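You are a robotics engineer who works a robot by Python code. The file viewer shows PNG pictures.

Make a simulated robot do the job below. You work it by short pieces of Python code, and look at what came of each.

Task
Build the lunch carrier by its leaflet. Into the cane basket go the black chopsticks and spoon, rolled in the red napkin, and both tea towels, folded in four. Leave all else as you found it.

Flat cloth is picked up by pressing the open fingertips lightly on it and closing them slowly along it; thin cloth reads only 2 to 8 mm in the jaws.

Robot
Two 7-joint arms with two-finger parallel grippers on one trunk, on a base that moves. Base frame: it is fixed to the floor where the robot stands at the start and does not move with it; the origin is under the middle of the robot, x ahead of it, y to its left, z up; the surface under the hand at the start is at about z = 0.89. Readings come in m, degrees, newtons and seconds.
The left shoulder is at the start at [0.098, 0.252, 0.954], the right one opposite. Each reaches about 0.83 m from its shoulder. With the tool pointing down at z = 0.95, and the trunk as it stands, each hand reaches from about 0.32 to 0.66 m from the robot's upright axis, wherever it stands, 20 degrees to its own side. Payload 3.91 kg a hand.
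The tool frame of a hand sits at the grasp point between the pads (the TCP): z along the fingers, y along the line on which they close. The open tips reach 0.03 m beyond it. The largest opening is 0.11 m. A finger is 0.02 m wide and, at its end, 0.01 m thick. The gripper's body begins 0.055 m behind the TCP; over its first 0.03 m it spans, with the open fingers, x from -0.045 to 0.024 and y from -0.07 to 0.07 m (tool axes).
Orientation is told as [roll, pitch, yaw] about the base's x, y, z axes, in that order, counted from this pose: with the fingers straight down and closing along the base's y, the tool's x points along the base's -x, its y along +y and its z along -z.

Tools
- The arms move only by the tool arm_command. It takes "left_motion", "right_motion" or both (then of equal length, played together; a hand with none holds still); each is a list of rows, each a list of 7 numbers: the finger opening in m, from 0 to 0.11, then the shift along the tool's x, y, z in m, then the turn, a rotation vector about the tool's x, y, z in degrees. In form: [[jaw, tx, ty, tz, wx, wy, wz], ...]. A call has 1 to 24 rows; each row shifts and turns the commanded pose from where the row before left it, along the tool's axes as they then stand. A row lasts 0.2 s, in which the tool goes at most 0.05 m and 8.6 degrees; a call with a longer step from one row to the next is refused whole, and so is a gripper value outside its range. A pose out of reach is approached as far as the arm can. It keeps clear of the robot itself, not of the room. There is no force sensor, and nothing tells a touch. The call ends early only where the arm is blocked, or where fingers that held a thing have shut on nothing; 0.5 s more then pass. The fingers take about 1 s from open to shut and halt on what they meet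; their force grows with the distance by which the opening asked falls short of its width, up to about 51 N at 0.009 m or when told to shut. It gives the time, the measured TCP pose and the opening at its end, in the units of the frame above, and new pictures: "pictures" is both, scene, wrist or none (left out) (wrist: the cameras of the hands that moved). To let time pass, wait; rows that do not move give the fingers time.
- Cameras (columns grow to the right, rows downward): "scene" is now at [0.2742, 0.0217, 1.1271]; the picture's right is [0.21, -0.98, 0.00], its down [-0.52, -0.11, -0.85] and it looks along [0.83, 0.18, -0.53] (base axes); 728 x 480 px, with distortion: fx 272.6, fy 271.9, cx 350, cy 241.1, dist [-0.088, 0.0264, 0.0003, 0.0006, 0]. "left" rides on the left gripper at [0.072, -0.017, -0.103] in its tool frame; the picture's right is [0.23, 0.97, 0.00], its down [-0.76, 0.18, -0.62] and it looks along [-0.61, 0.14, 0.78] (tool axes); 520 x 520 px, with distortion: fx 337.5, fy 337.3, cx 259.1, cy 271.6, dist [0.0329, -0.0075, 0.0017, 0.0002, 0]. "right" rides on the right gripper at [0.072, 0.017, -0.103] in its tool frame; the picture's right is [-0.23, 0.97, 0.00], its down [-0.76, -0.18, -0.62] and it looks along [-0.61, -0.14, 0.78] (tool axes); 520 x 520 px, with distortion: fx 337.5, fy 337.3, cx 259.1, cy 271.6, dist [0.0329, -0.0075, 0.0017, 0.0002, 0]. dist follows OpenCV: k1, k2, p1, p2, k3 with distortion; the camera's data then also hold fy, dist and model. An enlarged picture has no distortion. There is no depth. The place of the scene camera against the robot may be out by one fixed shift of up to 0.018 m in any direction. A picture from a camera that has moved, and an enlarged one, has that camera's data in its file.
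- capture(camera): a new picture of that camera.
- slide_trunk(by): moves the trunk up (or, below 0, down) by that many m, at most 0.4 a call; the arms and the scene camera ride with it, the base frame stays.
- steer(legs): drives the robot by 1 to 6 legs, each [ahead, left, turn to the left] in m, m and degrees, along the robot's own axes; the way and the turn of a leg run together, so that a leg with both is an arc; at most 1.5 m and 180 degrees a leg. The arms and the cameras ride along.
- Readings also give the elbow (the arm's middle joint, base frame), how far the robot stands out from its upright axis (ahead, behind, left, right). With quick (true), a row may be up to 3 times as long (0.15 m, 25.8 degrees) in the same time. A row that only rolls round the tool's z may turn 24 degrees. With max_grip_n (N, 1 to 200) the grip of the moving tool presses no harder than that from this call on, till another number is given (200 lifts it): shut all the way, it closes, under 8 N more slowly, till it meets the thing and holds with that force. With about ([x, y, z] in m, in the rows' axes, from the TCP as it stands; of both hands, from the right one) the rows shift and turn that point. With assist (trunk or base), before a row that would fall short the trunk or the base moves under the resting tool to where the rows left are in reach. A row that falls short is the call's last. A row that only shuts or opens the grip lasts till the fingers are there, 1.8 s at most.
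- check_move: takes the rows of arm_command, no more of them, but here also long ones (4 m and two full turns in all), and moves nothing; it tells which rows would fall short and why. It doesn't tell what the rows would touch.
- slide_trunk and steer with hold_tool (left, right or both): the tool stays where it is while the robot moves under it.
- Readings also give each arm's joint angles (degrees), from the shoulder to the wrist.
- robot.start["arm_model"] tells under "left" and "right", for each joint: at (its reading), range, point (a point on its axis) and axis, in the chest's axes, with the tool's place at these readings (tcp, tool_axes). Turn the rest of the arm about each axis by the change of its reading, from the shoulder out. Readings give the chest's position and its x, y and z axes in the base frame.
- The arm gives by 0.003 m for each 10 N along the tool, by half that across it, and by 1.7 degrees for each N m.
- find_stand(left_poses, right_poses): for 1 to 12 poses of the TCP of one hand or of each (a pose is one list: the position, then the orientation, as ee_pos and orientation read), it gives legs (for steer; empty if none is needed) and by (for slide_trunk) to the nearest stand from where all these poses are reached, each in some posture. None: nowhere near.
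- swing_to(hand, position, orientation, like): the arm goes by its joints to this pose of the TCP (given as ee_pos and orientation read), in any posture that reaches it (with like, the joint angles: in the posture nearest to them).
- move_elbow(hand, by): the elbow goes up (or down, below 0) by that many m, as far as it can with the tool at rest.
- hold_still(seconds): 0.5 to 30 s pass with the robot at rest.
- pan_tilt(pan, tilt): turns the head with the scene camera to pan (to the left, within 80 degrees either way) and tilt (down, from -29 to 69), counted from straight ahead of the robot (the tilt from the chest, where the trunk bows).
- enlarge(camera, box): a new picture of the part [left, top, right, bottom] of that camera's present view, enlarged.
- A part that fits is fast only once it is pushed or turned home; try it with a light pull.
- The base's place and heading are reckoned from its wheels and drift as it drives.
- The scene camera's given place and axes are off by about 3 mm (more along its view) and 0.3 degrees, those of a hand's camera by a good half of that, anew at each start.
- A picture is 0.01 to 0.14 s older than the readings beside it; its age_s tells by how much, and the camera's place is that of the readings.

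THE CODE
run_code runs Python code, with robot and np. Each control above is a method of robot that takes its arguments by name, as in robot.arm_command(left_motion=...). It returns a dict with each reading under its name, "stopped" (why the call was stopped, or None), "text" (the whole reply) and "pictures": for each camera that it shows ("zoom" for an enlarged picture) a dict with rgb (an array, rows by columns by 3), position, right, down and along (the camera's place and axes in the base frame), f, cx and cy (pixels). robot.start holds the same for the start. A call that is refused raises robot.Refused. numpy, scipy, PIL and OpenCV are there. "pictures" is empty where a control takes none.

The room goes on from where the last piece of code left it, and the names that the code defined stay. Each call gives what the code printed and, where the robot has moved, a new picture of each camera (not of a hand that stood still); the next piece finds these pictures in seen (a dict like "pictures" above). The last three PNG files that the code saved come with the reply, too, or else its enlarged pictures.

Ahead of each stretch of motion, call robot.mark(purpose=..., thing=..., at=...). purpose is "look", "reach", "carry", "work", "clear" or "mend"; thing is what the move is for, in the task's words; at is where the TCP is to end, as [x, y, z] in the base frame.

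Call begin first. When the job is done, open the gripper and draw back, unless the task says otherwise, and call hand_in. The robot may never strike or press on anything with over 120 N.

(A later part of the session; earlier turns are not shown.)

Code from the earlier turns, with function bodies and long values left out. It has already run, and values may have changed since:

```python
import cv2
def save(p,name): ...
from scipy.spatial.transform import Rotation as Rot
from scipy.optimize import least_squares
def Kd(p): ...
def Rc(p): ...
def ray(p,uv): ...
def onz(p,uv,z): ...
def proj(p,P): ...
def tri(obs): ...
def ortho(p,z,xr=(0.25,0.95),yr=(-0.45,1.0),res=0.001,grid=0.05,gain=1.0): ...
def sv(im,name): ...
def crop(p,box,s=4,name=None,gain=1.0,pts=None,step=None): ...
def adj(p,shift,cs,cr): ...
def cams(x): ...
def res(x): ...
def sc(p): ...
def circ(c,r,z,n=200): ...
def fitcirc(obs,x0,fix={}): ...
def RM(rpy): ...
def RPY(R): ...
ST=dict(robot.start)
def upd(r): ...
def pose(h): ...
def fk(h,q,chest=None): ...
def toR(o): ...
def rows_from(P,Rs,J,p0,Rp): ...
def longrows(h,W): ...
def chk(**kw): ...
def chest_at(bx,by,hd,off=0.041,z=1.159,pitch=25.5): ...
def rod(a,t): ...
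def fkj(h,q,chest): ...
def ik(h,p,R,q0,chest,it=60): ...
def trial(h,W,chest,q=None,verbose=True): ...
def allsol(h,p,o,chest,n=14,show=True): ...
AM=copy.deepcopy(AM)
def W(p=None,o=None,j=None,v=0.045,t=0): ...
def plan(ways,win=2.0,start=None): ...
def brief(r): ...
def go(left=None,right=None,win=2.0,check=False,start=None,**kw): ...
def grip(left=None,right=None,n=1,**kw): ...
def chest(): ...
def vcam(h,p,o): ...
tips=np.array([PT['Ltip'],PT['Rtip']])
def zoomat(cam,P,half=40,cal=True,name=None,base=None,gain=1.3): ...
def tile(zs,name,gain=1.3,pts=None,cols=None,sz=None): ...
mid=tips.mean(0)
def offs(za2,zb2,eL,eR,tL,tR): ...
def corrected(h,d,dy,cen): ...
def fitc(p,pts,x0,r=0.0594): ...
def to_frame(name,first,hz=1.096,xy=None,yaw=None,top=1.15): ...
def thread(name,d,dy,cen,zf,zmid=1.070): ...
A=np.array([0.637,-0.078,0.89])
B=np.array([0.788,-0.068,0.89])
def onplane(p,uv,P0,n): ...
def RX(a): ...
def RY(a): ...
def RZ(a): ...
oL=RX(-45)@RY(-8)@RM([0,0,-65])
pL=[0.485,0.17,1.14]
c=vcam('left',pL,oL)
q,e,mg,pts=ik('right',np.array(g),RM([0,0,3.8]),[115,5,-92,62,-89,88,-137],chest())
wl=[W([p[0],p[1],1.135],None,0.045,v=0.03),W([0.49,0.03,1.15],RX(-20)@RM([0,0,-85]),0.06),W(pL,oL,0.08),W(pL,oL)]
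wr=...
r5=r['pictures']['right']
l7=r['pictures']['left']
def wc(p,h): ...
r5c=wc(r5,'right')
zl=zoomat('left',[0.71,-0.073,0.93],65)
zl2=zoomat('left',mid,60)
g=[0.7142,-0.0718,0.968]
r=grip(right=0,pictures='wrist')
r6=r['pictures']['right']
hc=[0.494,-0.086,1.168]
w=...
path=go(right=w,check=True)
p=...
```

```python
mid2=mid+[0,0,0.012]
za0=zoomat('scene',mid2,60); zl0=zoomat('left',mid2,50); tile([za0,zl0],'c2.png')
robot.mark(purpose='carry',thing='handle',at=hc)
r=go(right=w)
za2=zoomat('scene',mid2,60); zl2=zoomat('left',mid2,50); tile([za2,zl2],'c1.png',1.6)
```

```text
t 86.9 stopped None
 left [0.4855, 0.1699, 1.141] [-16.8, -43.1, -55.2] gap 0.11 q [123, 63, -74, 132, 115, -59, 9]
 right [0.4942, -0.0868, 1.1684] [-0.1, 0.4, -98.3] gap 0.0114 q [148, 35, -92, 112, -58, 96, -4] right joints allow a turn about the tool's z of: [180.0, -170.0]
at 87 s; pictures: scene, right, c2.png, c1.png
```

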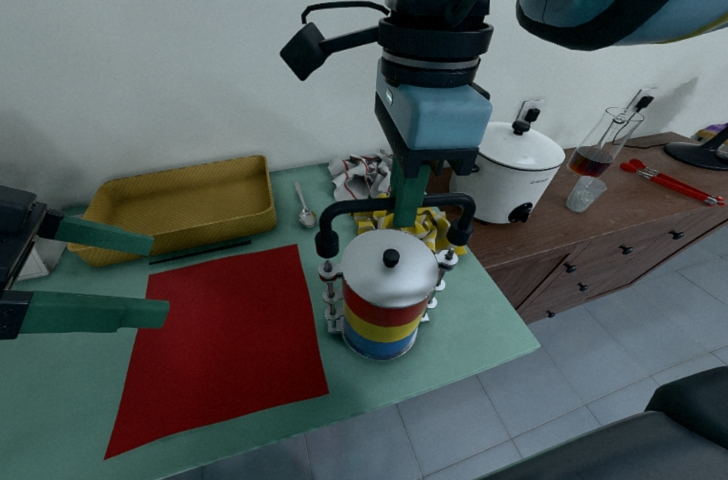

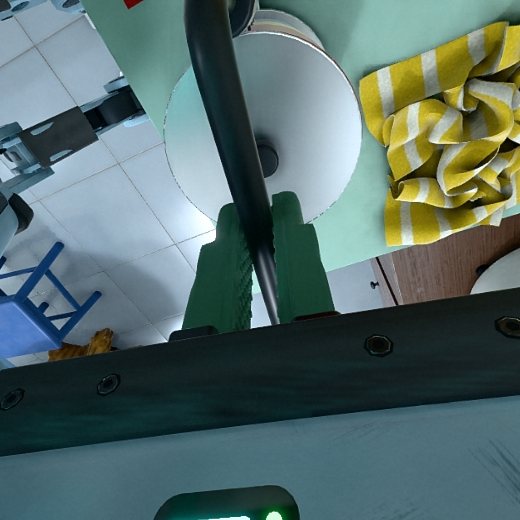

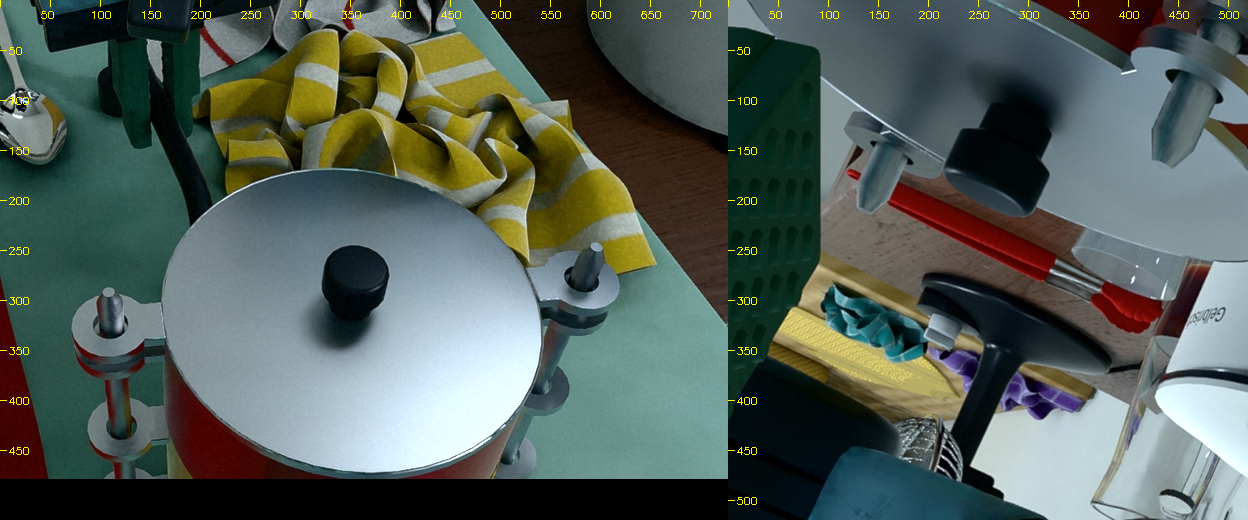

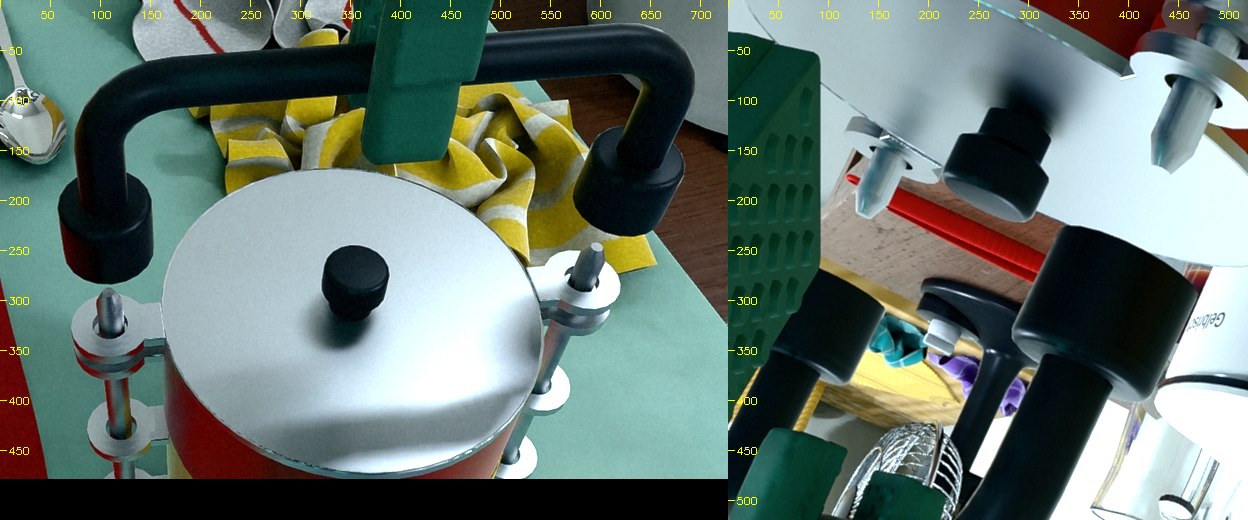

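```python
tL=tri([(za2,(108,291)),(zl2,(434,169))]); tR=tri([(za2,(596.5,247)),(zl2,(136,215))]); print(tL,tR)
# make the left picture agree with the scene picture at the tips
tLs,tRs=onz(za2,(108,291),1.074),onz(za2,(596.5,247),1.074)
def alignpic(p,P,uv):
    f=lambda x:np.r_[(proj(adj(p,x[:3],np.zeros(3),x[3:]),P)-uv).ravel(),x[:3]/0.004,x[3:]/0.01]
    x=least_squares(f,np.zeros(6),x_scale=0.01).x; return adj(p,x[:3],np.zeros(3),x[3:])
zl2a=alignpic(zl2,[tLs,tRs],np.array([(434,169),(136,215)]))
d,dy,cen=offs(za2,zl2a,[(107,248),(399,260)],[(620,203),(124,286)],tLs,tRs)
EL=tri([(za2,(107,248)),(zl2a,(399,260))])[0]; ER=tri([(za2,(620,203)),(zl2a,(124,286))])[0]
pts=np.vstack([circ(E,0.012,E[2]+dz,14) for E in (EL,ER) for dz in (0,0.02)])
tile([za2,zl2a],'c1.png',1.8,pts=pts)
```

```text
(array([ 0.5011, -0.0104,  1.0746]), [0.0017, 0.0017]) (array([ 0.4799, -0.1603,  1.0738]), [0.0022, 0.0022])
ears (array([ 0.5053, -0.0117,  1.0912]), [0.0005, 0.0005]) (array([ 0.4868, -0.1664,  1.0893]), [0.0008, 0.0008]) 0.15581383122175002
tip-ear [-0.0015  0.0011 -0.0172] [-0.0045  0.0053 -0.0153]
yaw corr -1.2770670398645763 shift [-0.003   0.0032 -0.0162]
at 87 s; pictures: c1.png
```

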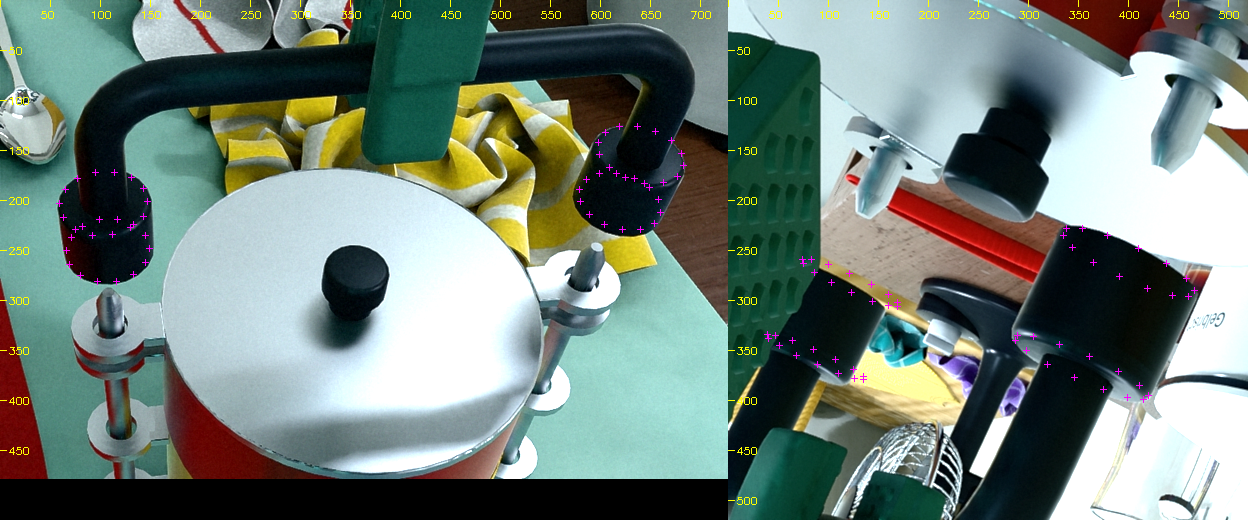

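```python
def hullfit(sil,x0):
    def ends(x):
        u=np.array([-np.sin(x[3]),np.cos(x[3]),x[6]])*0.0759; return x[:3]+u,x[:3]-u
    def f(x):
        E=ends(x); o=[]
        for p,k,pts in sil:
            uv=proj(p,np.vstack([circ(E[k],x[4],E[k][2]+dz,60) for dz in (0,x[5])])); hull=cv2.convexHull(uv.astype(np.float32),returnPoints=False)[:,0]; H=uv[hull]
            e=np.roll(H,-1,0)-H; n=np.stack([e[:,1],-e[:,0]],1); n/=np.linalg.norm(n,axis=1)[:,None]+1e-12
            sg=np.sign(((H.mean(0)-H)*n).sum(1)).mean(); n*=-np.sign(sg)
            for q in pts: o.append((((np.array(q)-H)*n).sum(1)).max()/p['f']*1000)
        return np.r_[o,x[6]/0.01]
    s=least_squares(f,x0,x_scale=[.01,.01,.01,.1,.01,.01,.1]); return s.x,ends(s.x),s.fun.round(1)
sil=[(za2,0,[(59,205),(153,220),(107,283),(70,268),(143,268),(62,240)]),(za2,1,[(574,197),(622,236),(684,172),(590,226),(657,224),(581,165),(672,202)]),
     (zl2a,0,[(322,248),(295,312),(461,310),(437,368),(400,241),(360,227),(440,264)]),(zl2a,1,[(150,319),(130,366),(125,279),(105,269)])]
x,E,f_=hullfit(sil,[0.496,-0.089,1.09,-0.13,0.012,0.02,0]); print(x,E,f_)
cen=x[:3]; d=(tLs+tRs)/2-cen; dy=np.degrees(np.arctan2(*(tLs-tRs)[[1,0]])-np.pi/2-x[3]); print(d,dy)
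tile([za2,zl2a],'c1.png',1.8,pts=np.vstack([circ(e,x[4],e[2]+dz,14) for e in E for dz in (0,x[5])]))
```

```text
[ 0.4944 -0.0873  1.0913 -0.1479  0.0127  0.0221 -0.0035] (array([ 0.5055, -0.0123,  1.091 ]), array([ 0.4832, -0.1624,  1.0916])) [-0.5  0.8 -0.4  0.6 -1.3  1.1 -1.4 -2.   0.  -0.3 -0.8  2.9  2.5  0.3 -0.7 -0.8 -0.1  0.5  0.6 -0.4 -1.4 -0.4  1.2  1.3 -0.3]
[-0.0013  0.0015 -0.0173] 0.3789596357229799
at 87 s; pictures: c1.png
```

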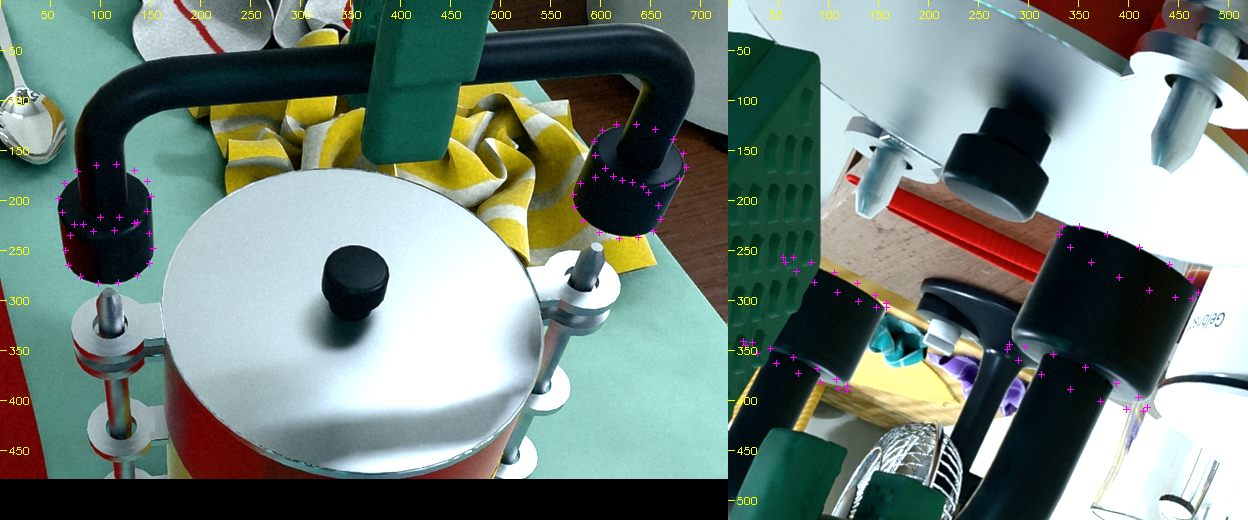

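```python
pn,yaw=corrected('right',d,dy,cen); print(pn,yaw)
robot.mark(purpose='work',thing='handle',at=[pn[0],pn[1],1.135])
r=go(right=[W([pn[0],pn[1],1.158],[0,0,yaw],t=2),W([pn[0],pn[1],1.142],v=0.006)],win=1)
za2=zoomat('scene',mid2,60); zl2=zoomat('left',mid2,50); tile([za2,zl2],'c1.png',1.6)
```

```text
[ 0.4929 -0.0853  1.1684] -97.92104036427702
t 88.4 stopped None
 left [0.4854, 0.17, 1.1411] [-16.8, -43.1, -55.2] gap 0.11 q [123, 63, -74, 132, 115, -59, 9]
 right [0.4933, -0.0849, 1.1426] [-0.1, -0.1, -97.7] gap 0.0114 q [146, 35, -93, 115, -61, 93, -3] right joints allow a turn about the tool's z of: [180.0, -180.0]
at 88 s; pictures: scene, right, c1.png
```

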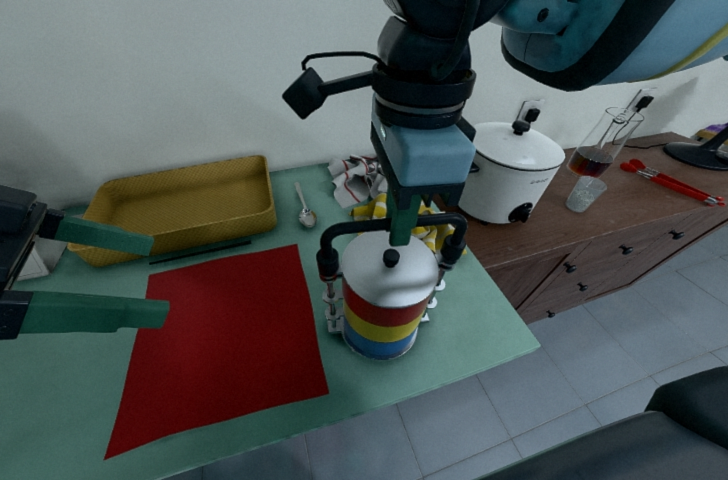

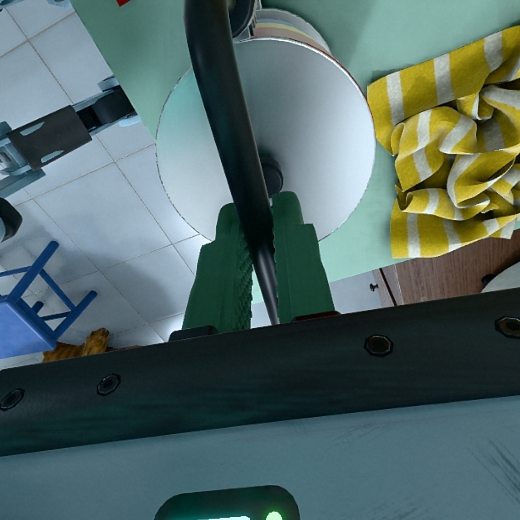

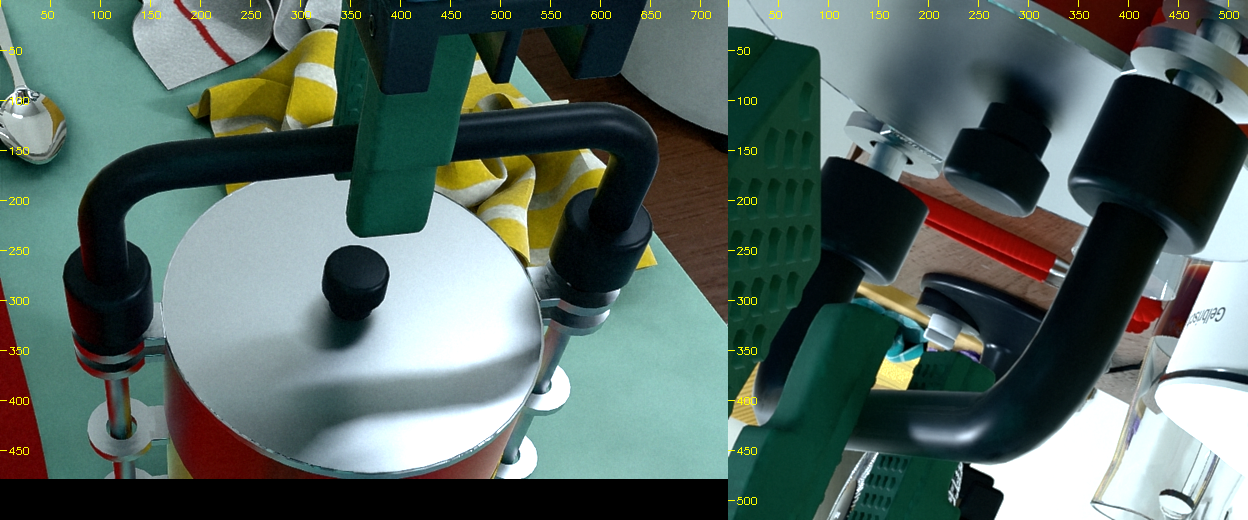

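```python
z0=ST['right_ee_pos'][2]; cmd=z0
def press(dz,n):
    global cmd
    r=upd(robot.arm_command(right_motion=[[0,0,0,dz/n,0,0,0]]*n)); cmd-=dz
    print('cmd %.4f'%cmd,'meas',r['right_ee_pos'],r['right_orientation'],r['right_finger_gap'],r['stopped'],'lag %.4f'%(r['right_ee_pos'][2]-cmd))
    return r
r=press(0.015,4)
za2=zoomat('scene',mid2,60); zl2=zoomat('left',mid,50); tile([za2,zl2],'c1.png',1.6)
```

```text
cmd 1.1276 meas [0.4939, -0.0854, 1.1376] [0.3, 0.2, -97.8] 0.0114 None lag 0.0100
at 90 s; pictures: scene, right, c1.png
```

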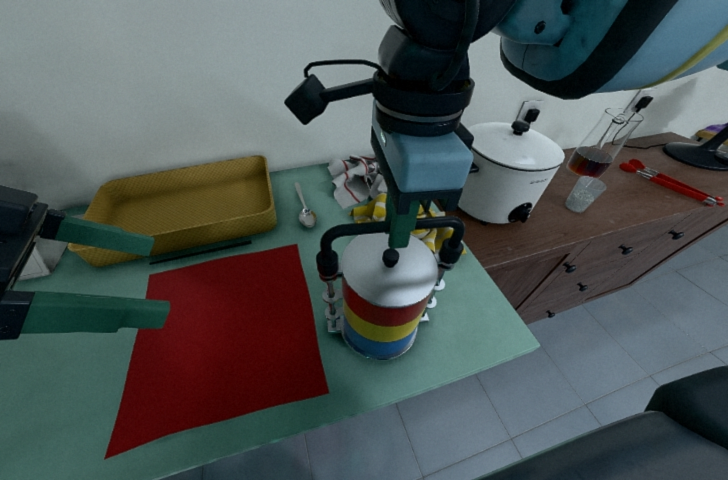

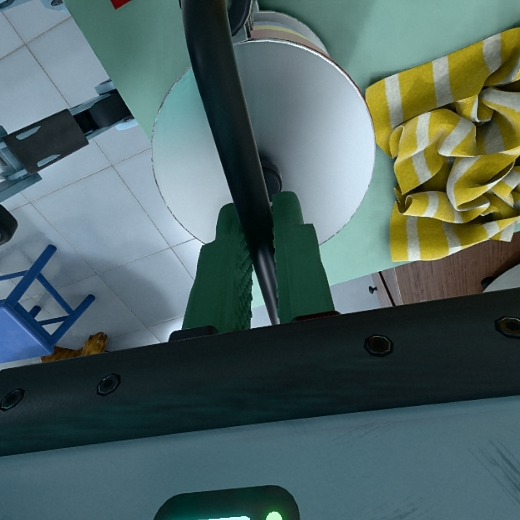

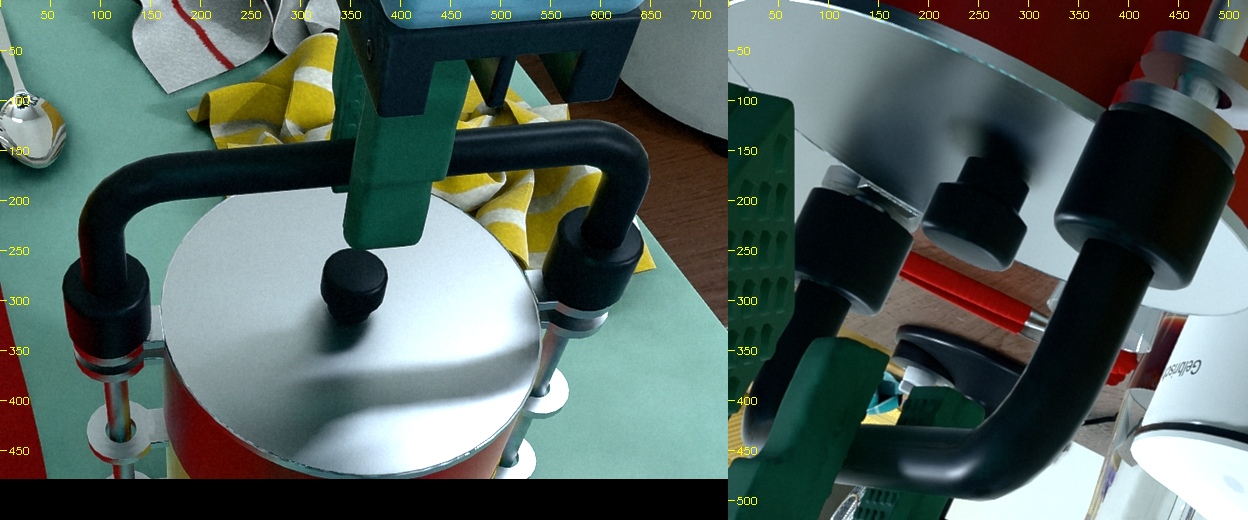

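```python
r=press(0.007,2)
za3=zoomat('scene',mid2,60); zl3=zoomat('left',mid,50); tile([za3,zl3],'c1.png',1.6)
```

```text
cmd 1.1206 meas [0.4944, -0.0857, 1.1346] [0.6, 0.3, -97.8] 0.0114 None lag 0.0140
at 90 s; pictures: scene, c1.png
```

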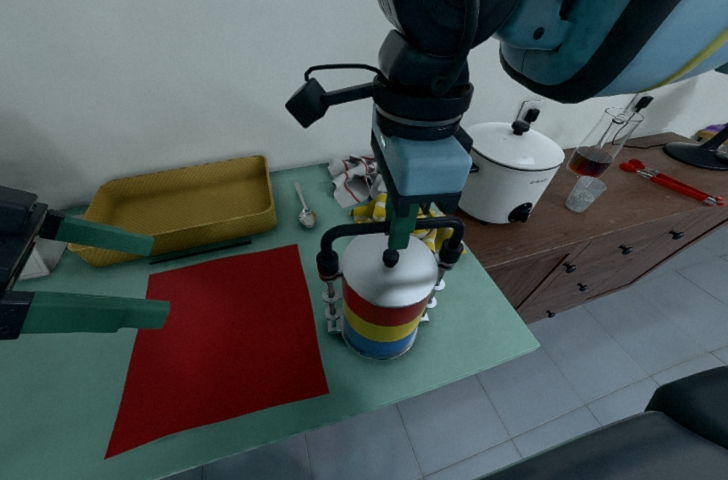

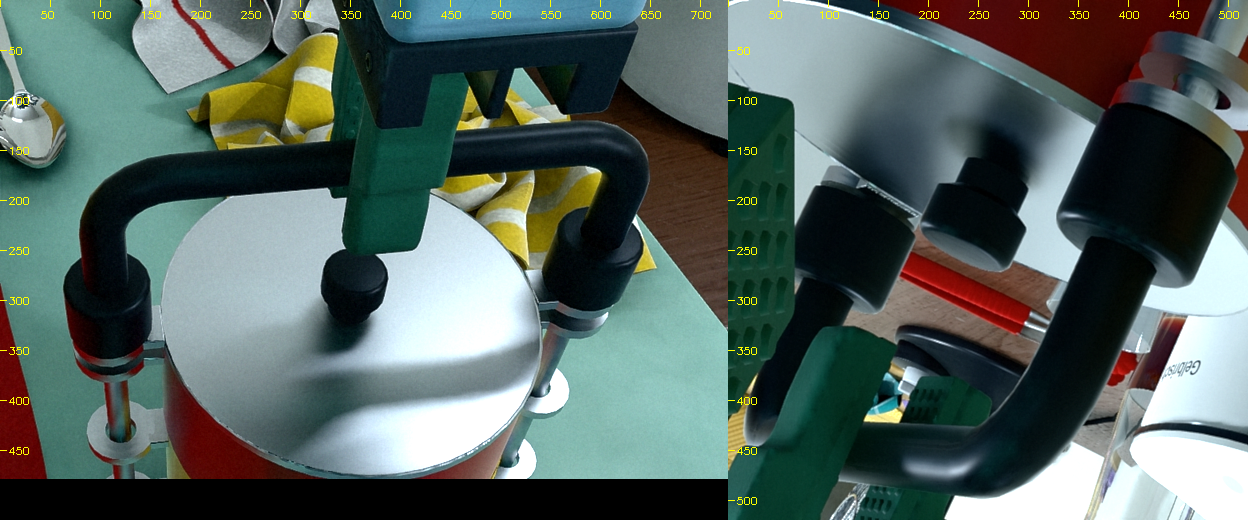

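```python
zb0=zoomat('left',[0.5,-0.05,0.98],130)
r=press(-0.025,4)
za4=zoomat('scene',mid2,60); zl4=zoomat('left',mid,50); tile([za4,zl4],'c1.png',1.6)
zb1=zoomat('left',[0.5,-0.05,0.98],130); tile([zb0,zb1],'c2.png',1.4)
```

```text
cmd 1.1456 meas [0.4936, -0.0858, 1.1425] [-0.2, -0.1, -97.7] 0.0114 None lag -0.0031
at 92 s; pictures: scene, right, c1.png, c2.png
```

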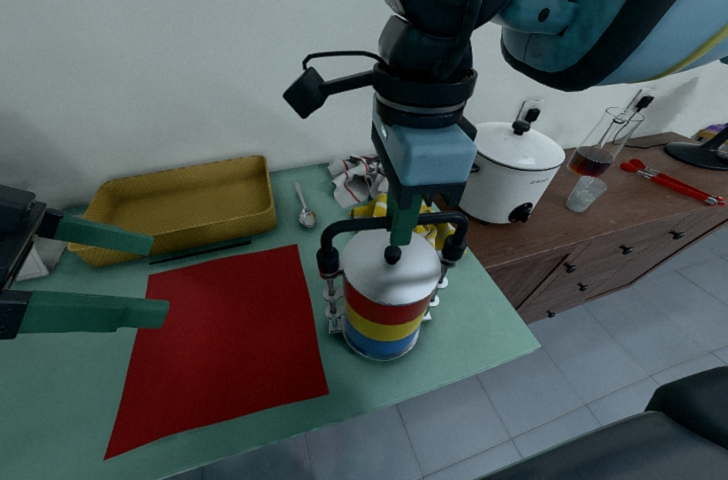

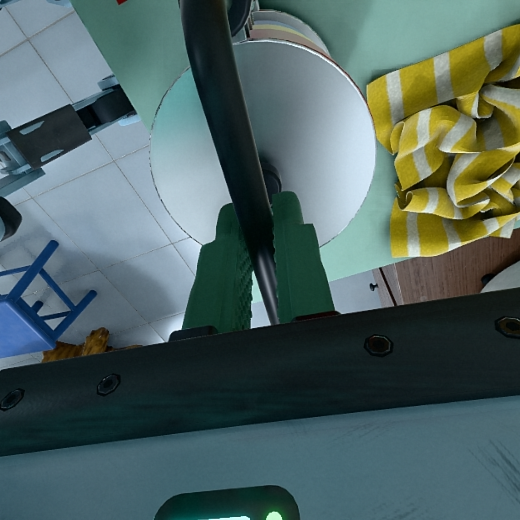

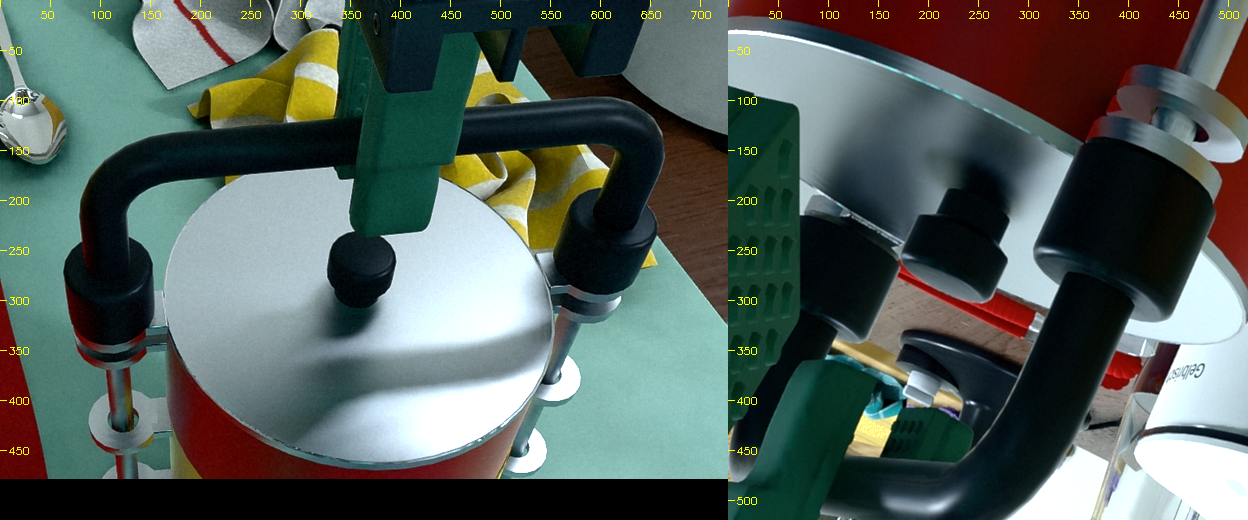

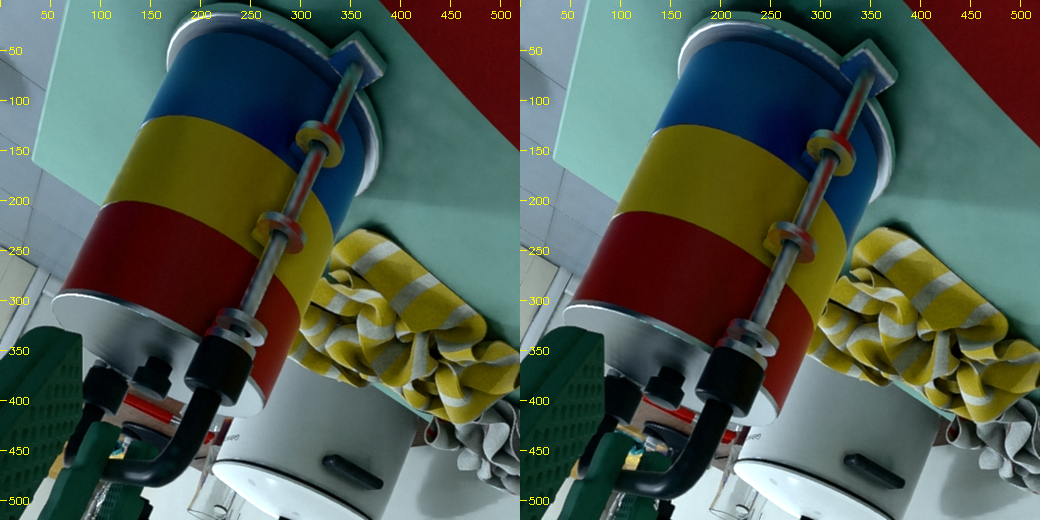

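```python
robot.mark(purpose='carry',thing='lunch carrier',at=[0.4936,-0.0858,1.136])
r=press(0.0095,3)
robot.mark(purpose='clear',thing='lunch carrier',at=[0.53,-0.10,1.24])
r=grip(right=0.04)
wr=[W([0.494,-0.086,1.19],v=0.03),W([0.53,-0.11,1.24],[0,0,-90])]
wl=[W([0.50,0.22,1.14],RX(-35)@RM([0,0,-55]),0.09),W([0.56,0.42,1.12],[0,0,-10],0.04)]
go(left=wl,right=wr,check=True)
r=go(left=wl,right=wr)
za2=zoomat('scene',[0.495,-0.086,1.02],85); tile([za2],'c1.png',1.5)
```

```text
cmd 1.1361 meas [0.4933, -0.0861, 1.1348] [0.0, 0.0, -97.7] 0.0114 None lag -0.0013
t 93.2 stopped None
 left [0.4855, 0.17, 1.1407] [-16.8, -43.1, -55.2] gap 0.11 q [123, 63, -74, 132, 115, -59, 9]
 right [0.4934, -0.0854, 1.1353] [0.0, 0.0, -97.7] gap 0.0404 q [145, 36, -92, 116, -62, 93, -2] right joints allow a turn about the tool's z of: [180.0, -180.0]
12 rows; every row is in reach
t 96.2 stopped None
 left [0.5592, 0.4205, 1.1206] [0.0, -0.2, -10.0] gap 0.0415 q [134, 66, -86, 104, 103, -108, 30]
 right [0.5301, -0.1098, 1.2394] [-0.3, 0.2, -90.4] gap 0.0404 q [149, 34, -87, 97, -57, 107, -20] left joints allow a turn about the tool's z of: [200.0, -140.0] right joints allow a turn about the tool's z of: [200.0, -150.0]
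at 96 s; pictures: scene, right, left, c1.png
```

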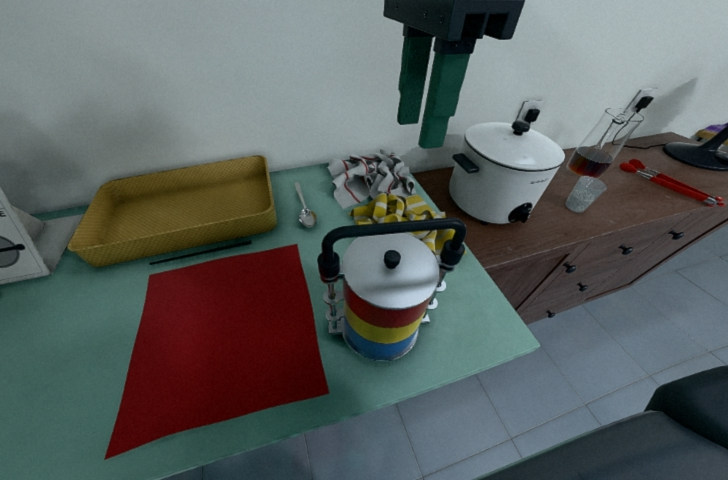

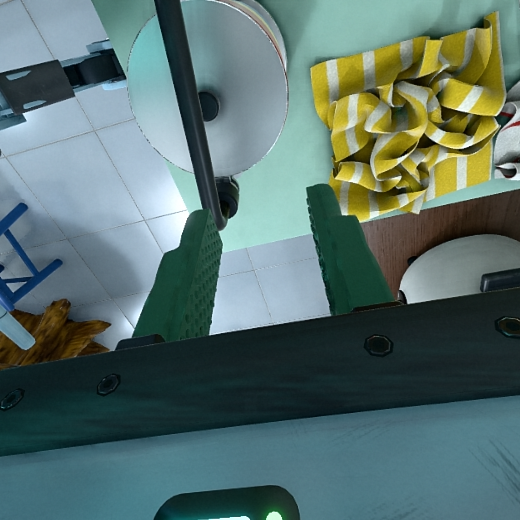

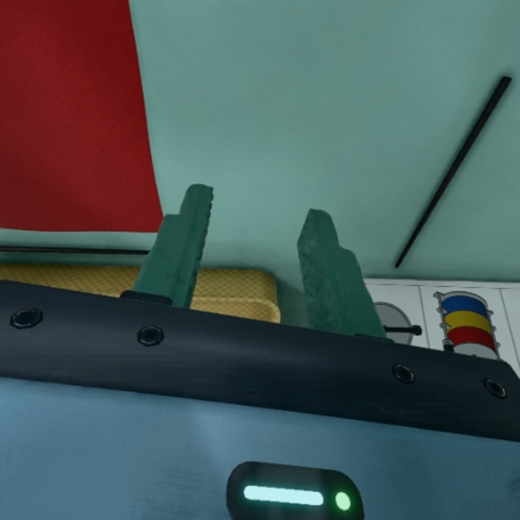

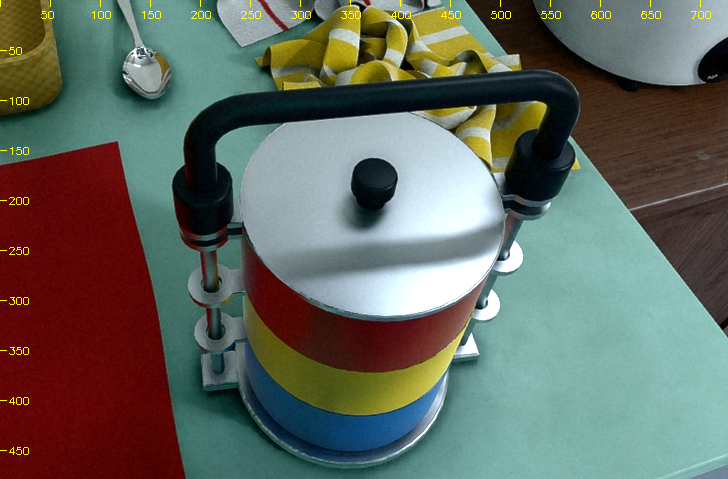

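```python
AM['right']['range'][1]=[-23,88]
qa=np.array(ST['right_joint angles'])
tp=[0.56,-0.30,1.20]
qb,e,mg,pts=ik('right',np.array(tp),RM([0,0,0]),[140,45,-85,90,110,-105,50],chest()); print(qb,e,mg.min())
for t in np.linspace(0,1,9):
    p,R,pts,J=fkj('right',qa+(qb-qa)*t,chest()); print(round(t,2),p,pts[3])
ch=chest_at(0.17,0.17,0)
trial('left',[([0.57,0.84,1.16],[0,0,-90]),([0.57,0.84,1.136],[0,0,-90]),([0.62,0.62,0.92],[0,0,-8]),([0.452,0.17,0.92],[0,0,-90]),([0.737,0.22,0.92],[0,0,-90])],ch,q=np.array([130,60,-90,60,95,-100,-110.]))
trial('right',[([0.815,-0.007,0.92],[0,0,0]),([0.46,0.16,0.93],[0,0,90]),([0.415,0.06,0.92],[0,0,90]),([0.69,0.06,0.92],[0,0,90])],ch,q=qb)
```

```text
[ 152.4598   56.6714  -99.1688   97.1975  113.628  -109.2696   42.831 ] 4.0823389001611798e-16 5.730429837064193
0.0 [ 0.5303 -0.1099  1.2397] [ 0.4057 -0.3714  1.3224]
0.12 [ 0.5071 -0.0282  1.2723] [ 0.3982 -0.386   1.3185]
0.25 [0.515  0.0182 1.3567] [ 0.3901 -0.4002  1.3142]
0.38 [0.5717 0.0069 1.4431] [ 0.3814 -0.4139  1.3093]
0.5 [ 0.6574 -0.0568  1.4765] [ 0.3723 -0.4271  1.3039]
0.62 [ 0.7258 -0.1436  1.4332] [ 0.3627 -0.4398  1.298 ]
0.75 [ 0.7336 -0.2195  1.3367] [ 0.3527 -0.4519  1.2916]
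0.88 [ 0.6691 -0.2681  1.2423] [ 0.3423 -0.4635  1.2847]
1.0 [ 0.56 -0.3   1.2 ] [ 0.3316 -0.4743  1.2773]
   [0.57, 0.84, 1.16] [0, 0, -90] err 0.017 marg 0 j6 [ 153.   77. -100.   64.   85. -115. -105.] elbow [0.31 0.74 1.21]
   [0.57, 0.84, 1.136] [0, 0, -90] err 0.006 marg 0 j6 [ 146.   79.  -94.   67.   85. -115. -104.] elbow [0.31 0.74 1.19]
   [0.62, 0.62, 0.92] [0, 0, -8] err 0.000 marg 12 j2 [ 118.   76. -100.  104.   89.  -83.   20.] elbow [0.34 0.74 1.15]
   [0.452, 0.17, 0.92] [0, 0, -90] err 0.000 marg 17 j4 [ 119.   10. -101.  127.   87.  -80.   27.] elbow [0.56 0.45 1.17]
   [0.737, 0.22, 0.92] [0, 0, -90] err 0.000 marg 33 j6 [117.  13. -99.  74.  94. -82. -30.] elbow [0.56 0.47 1.15]
   [0.815, -0.007, 0.92] [0, 0, 0] err 0.000 marg 33 j6 [ 116.   19. -100.   57.   96.  -82.   37.] elbow [ 0.55 -0.16  1.15]
   [0.46, 0.16, 0.93] [0, 0, 90] err 0.000 marg 16 j4 [ 121.   13. -101.  128.   89.  -79.   25.] elbow [ 0.56 -0.13  1.18]
   [0.415, 0.06, 0.92] [0, 0, 90] err 0.029 marg 0 j4 [ 121.   29. -105.  144.   82.  -80.   28.] elbow [ 0.53 -0.22  1.17]
   [0.69, 0.06, 0.92] [0, 0, 90] err 0.000 marg 35 j6 [ 118.   27. -101.   93.   92.  -80.  -24.] elbow [ 0.54 -0.2   1.16]
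at 96 s; pictures: none, as the robot has not moved
```

```python
robot.mark(purpose='reach',thing='lunch carrier',at=[0.5592,0.4205,1.21])
r=upd(robot.slide_trunk(by=0.09)); brief(r); print(r['chest position'],r['chest axes'],r['trunk travel left (down, up)'],r['stands out'])
qa=np.array(ST['right_joint angles'])
tp=[0.55,-0.30,1.22]
qb,e,mg,pts=ik('right',np.array(tp),RM([0,0,0]),[130,45,-85,90,110,-105,50],chest()); print(qb,e,mg.min())
for t in np.linspace(0,1,9):
    p,R,pts,J=fkj('right',qa+(qb-qa)*t,chest()); print(round(t,2),p,pts[3])
```

```text
t 97.9 stopped None
 left [0.5608, 0.4198, 1.2081] [-0.1, 0.1, -10.1] gap 0.0415 q [100, 58, -66, 93, 92, -115, 26]
 right [0.5322, -0.1095, 1.3269] [-0.4, -0.1, -90.0] gap 0.0404 q [122, 29, -76, 88, -69, 115, -24]
[0.098, 0.0401, 1.2556] [[0.9867, -0.0017, -0.1624], [0.0017, 1.0, 0.0], [0.1624, -0.0002, 0.9867]] [-0.506, 0.008] [0.51, 0.28, 0.6, 0.46]
[ 131.6641   55.9518 -106.8499   97.1349  108.8172  -98.0694   39.7739] 2.379838990902982e-16 16.930593073421008
0.0 [ 0.5323 -0.1099  1.3269] [ 0.3949 -0.3482  1.3789]
0.12 [ 0.5099 -0.0333  1.3458] [ 0.3856 -0.3656  1.3792]
0.25 [0.5098 0.0154 1.4133] [ 0.3754 -0.3825  1.3788]
0.38 [0.5572 0.0141 1.4894] [ 0.3644 -0.399   1.3774]
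0.5 [ 0.64   -0.0392  1.5215] [ 0.3526 -0.415   1.3753]
0.62 [ 0.7135 -0.1239  1.4798] [ 0.3401 -0.4303  1.3722]
0.75 [ 0.7287 -0.208   1.3796] [ 0.327  -0.4449  1.3682]
0.88 [ 0.6659 -0.2669  1.2742] [ 0.3133 -0.4588  1.3632]
1.0 [ 0.55 -0.3   1.22] [ 0.2991 -0.4719  1.3573]
at 98 s; pictures: scene, right, left
```

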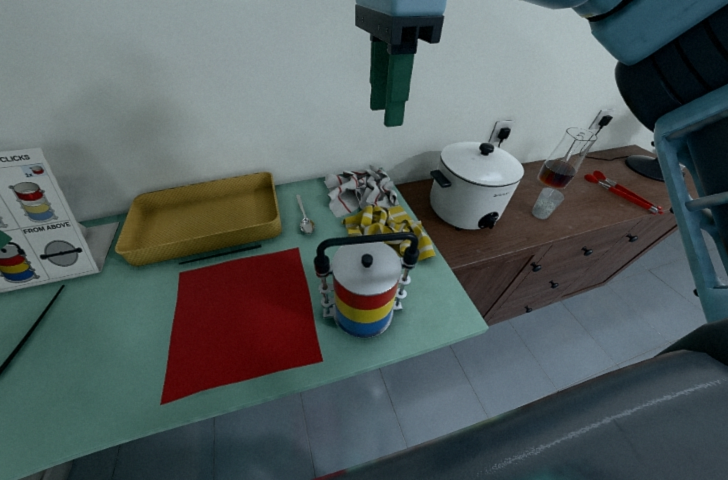

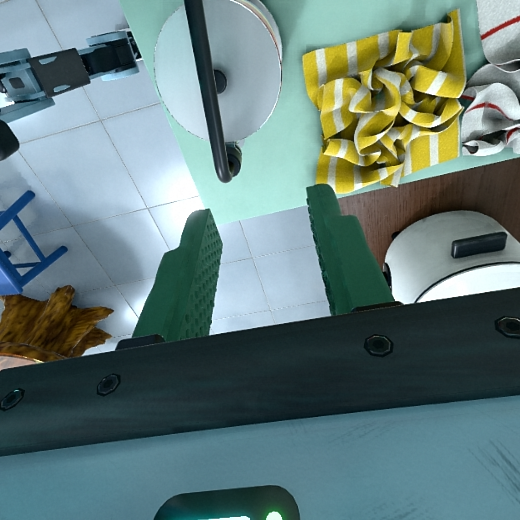

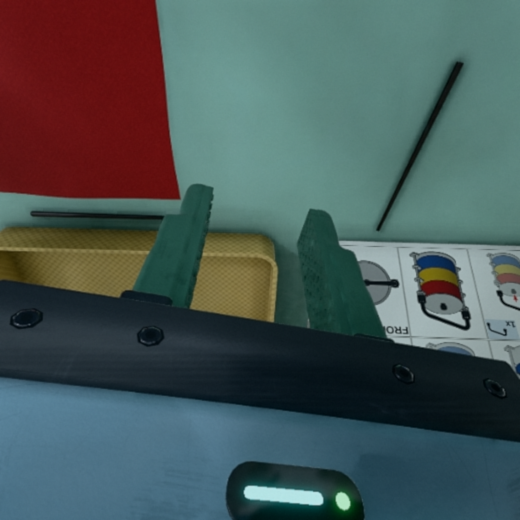

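```python
def chest_at(bx,by,hd,off=-0.007,z=1.2556,pitch=9.35):
    Rz=Rot.from_euler('z',hd,degrees=True).as_matrix()
    return np.array([bx,by,0])+Rz@np.array([off,0,z]), Rz@Rot.from_euler('y',pitch,degrees=True).as_matrix()
robot.mark(purpose='clear',thing='lunch carrier',at=tp)
try:
    r=upd(robot.swing_to(hand='right',position=tp,orientation=[0,0,0],like=[float(a) for a in qb])); brief(r)
except robot.Refused as e: print('refused',e)
g=[0.4915,-0.088,1.134]
wl=[W([0.52,0.1,1.21],[0,0,-80],0.04),W([g[0],g[1],1.195],[0,0,-98],v=0.04),W(g,v=0.02)]
go(left=wl,check=True)
for b in [(0.2,0.17,0),(0.22,0.15,0)]:
    ch=chest_at(*b); print(b)
    trial('left',[([0.6,0.80,1.16],[0,0,-90]),([0.6,0.80,1.136],[0,0,-90]),([0.62,0.62,0.92],[0,0,-8]),([0.452,0.17,0.92],[0,0,-90]),([0.737,0.22,0.92],[0,0,-90])],ch,q=np.array([130,60,-90,60,95,-100,-110.]))
    trial('right',[([0.815,-0.007,0.92],[0,0,0]),([0.46,0.16,0.93],[0,0,90]),([0.415,0.06,0.92],[0,0,90]),([0.69,0.06,0.92],[0,0,90])],ch,q=qb)
```

```text
t 104.4 stopped None
 left [0.5596, 0.4204, 1.2096] [0.0, -0.1, -10.0] gap 0.0415 q [100, 58, -66, 93, 92, -115, 26]
 right [0.55, -0.3001, 1.2195] [0.2, 0.0, 0.1] gap 0.0404 q [128, 56, -102, 96, 107, -100, 40]
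19 rows; every row is in reach
(0.2, 0.17, 0)
   [0.6, 0.8, 1.16] [0, 0, -90] err 0.000 marg 10 j2 [ 123.   78. -102.   73.   91. -102.  -95.] elbow [0.3  0.74 1.29]
   [0.6, 0.8, 1.136] [0, 0, -90] err 0.000 marg 9 j2 [ 119.   79. -102.   74.   91.  -99.  -95.] elbow [0.3  0.74 1.28]
   [0.62, 0.62, 0.92] [0, 0, -8] err 0.000 marg 18 j2 [  91.   70. -104.   96.   85.  -69.   19.] elbow [0.35 0.72 1.22]
   [0.452, 0.17, 0.92] [0, 0, -90] err 0.000 marg 25 j4 [  88.   11. -107.  119.   70.  -79.   22.] elbow [0.54 0.46 1.18]
   [0.737, 0.22, 0.92] [0, 0, -90] err 0.000 marg 32 j2 [ 88.   9. -98.  62.  85. -76. -36.] elbow [0.54 0.44 1.19]
   [0.815, -0.007, 0.92] [0, 0, 0] err 0.000 marg 35 j2 [  89.   12. -100.   39.   93.  -75.   28.] elbow [ 0.54 -0.12  1.19]
   [0.46, 0.16, 0.93] [0, 0, 90] err 0.000 marg 24 j4 [  91.   13. -108.  120.   73.  -78.   21.] elbow [ 0.54 -0.13  1.19]
   [0.415, 0.06, 0.92] [0, 0, 90] err 0.000 marg 6 j4 [  87.   31. -112.  138.   62.  -80.   22.] elbow [ 0.5  -0.23  1.18]
   [0.69, 0.06, 0.92] [0, 0, 90] err 0.000 marg 40 j6 [  90.   23. -101.   83.   83.  -75.  -28.] elbow [ 0.53 -0.19  1.2 ]
(0.22, 0.15, 0)
   [0.6, 0.8, 1.16] [0, 0, -90] err 0.000 marg 7 j2 [ 122.   81. -100.   73.   90. -103.  -98.] elbow [0.31 0.73 1.28]
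   [0.6, 0.8, 1.136] [0, 0, -90] err 0.000 marg 6 j2 [ 118.   82.  -98.   74.   90. -100.  -98.] elbow [0.3  0.73 1.27]
   [0.62, 0.62, 0.92] [0, 0, -8] err 0.000 marg 14 j2 [  90.   74. -104.   98.   84.  -68.   17.] elbow [0.35 0.71 1.23]
   [0.452, 0.17, 0.92] [0, 0, -90] err 0.000 marg 19 j4 [  87.   14. -108.  125.   68.  -80.   25.] elbow [0.55 0.45 1.17]
   [0.737, 0.22, 0.92] [0, 0, -90] err 0.000 marg 38 j2 [ 89.  15. -99.  71.  84. -76. -32.] elbow [0.56 0.46 1.19]
   [0.815, -0.007, 0.92] [0, 0, 0] err 0.000 marg 37 j2 [  90.   14. -101.   49.   92.  -74.   36.] elbow [ 0.56 -0.16  1.19]
   [0.46, 0.16, 0.93] [0, 0, 90] err 0.000 marg 24 j4 [  90.    9. -108.  120.   72.  -78.   25.] elbow [ 0.56 -0.12  1.19]
   [0.415, 0.06, 0.92] [0, 0, 90] err 0.000 marg 5 j4 [  87.   25. -113.  139.   61.  -81.   29.] elbow [ 0.54 -0.22  1.17]
   [0.69, 0.06, 0.92] [0, 0, 90] err 0.000 marg 41 j6 [  90.   22. -102.   87.   82.  -74.  -23.] elbow [ 0.55 -0.2   1.2 ]
at 104 s; pictures: scene, right
```

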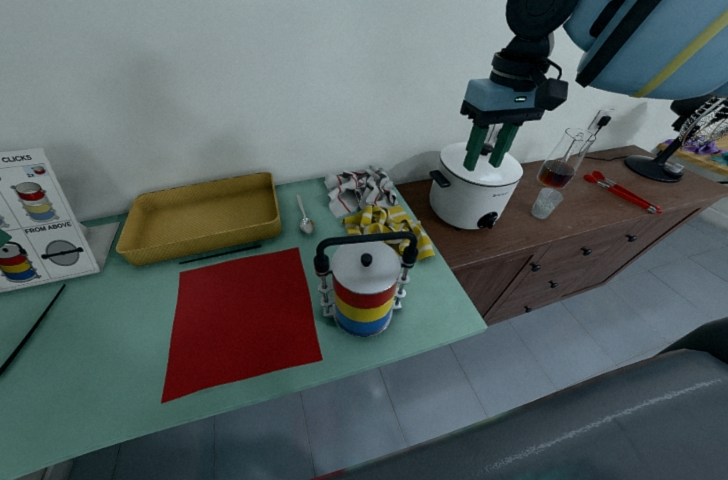

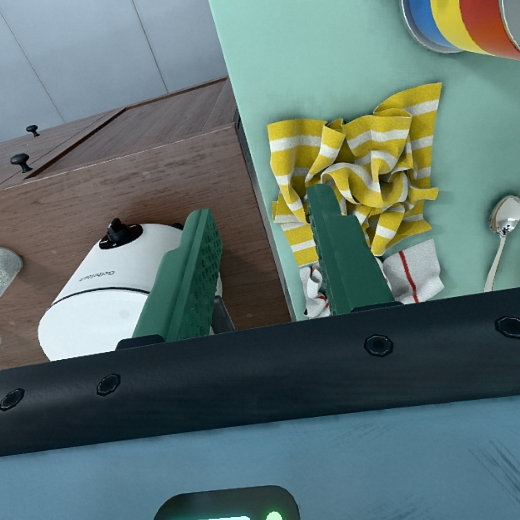

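```python
z=robot.enlarge(camera='scene',box=[600,110,728,200])['pictures']['zoom']; save(z,'c1.png')
robot.mark(purpose='reach',thing='lunch carrier',at=g)
r=go(left=[W([0.52,0.1,1.21],[0,0,-80],0.04),W([g[0],g[1],1.195],[0,0,-98],v=0.04),W([g[0],g[1],1.17],v=0.02)],pictures='wrist')
l8=wc(r['pictures']['left'],'left')
crop(l8,(60,0,460,350),2,'c2.png',1.3,pts=proj(l8,[[0.4935+0.139*t,-0.0858+0.99*t,1.123] for t in (-0.04,0,0.04)]+[[0.4935,-0.0858,1.075]]))
```

```text
t 108.1 stopped None
 left [0.4928, -0.0888, 1.1697] [-0.1, -0.1, -98.0] gap 0.0415 q [111, -9, -85, 74, 100, -96, -14]
 right [0.55, -0.3001, 1.2198] [0.2, 0.0, 0.1] gap 0.0404 q [128, 56, -102, 97, 107, -100, 40] left joints allow a turn about the tool's z of: [150.0, -190.0]
at 108 s; pictures: scene, left, c1.png, c2.png
```

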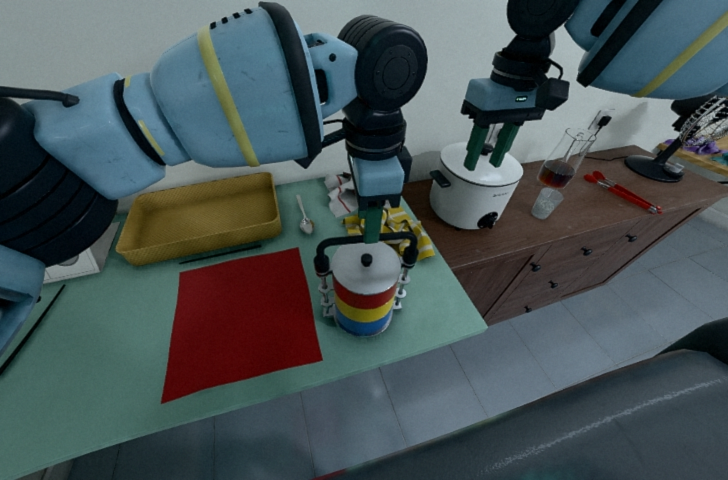

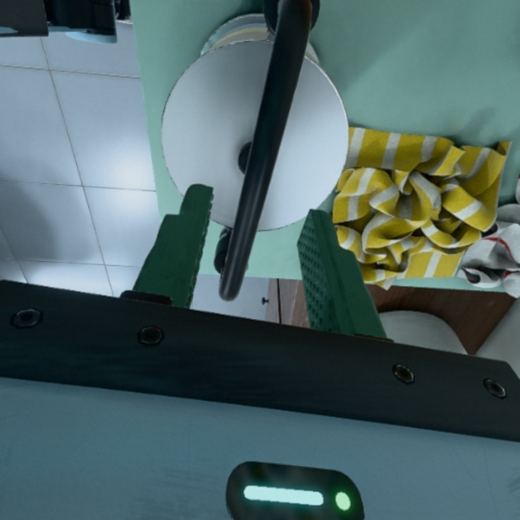

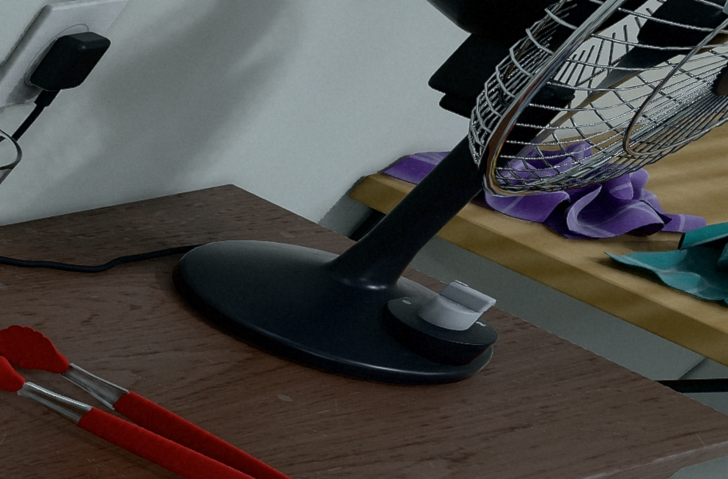

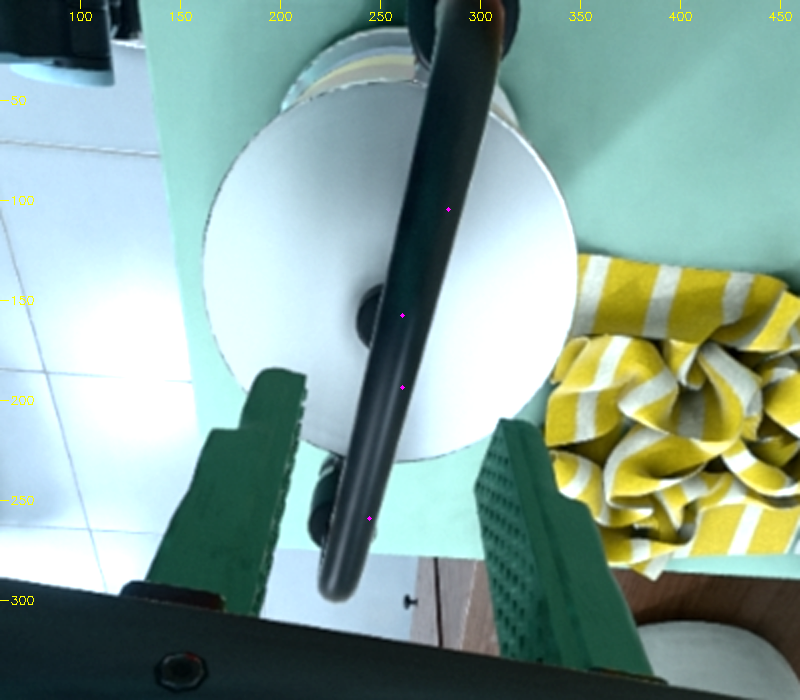

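```python
robot.mark(purpose='look',thing='tea towels',at=ST['left_ee_pos'])
r=upd(robot.pan_tilt(pan=-75,tilt=22)); sF=sc(r['pictures']['scene']); print(r['head pan, tilt'])
```

```text
[-75.0, 22.0]
at 110 s; pictures: scene
```

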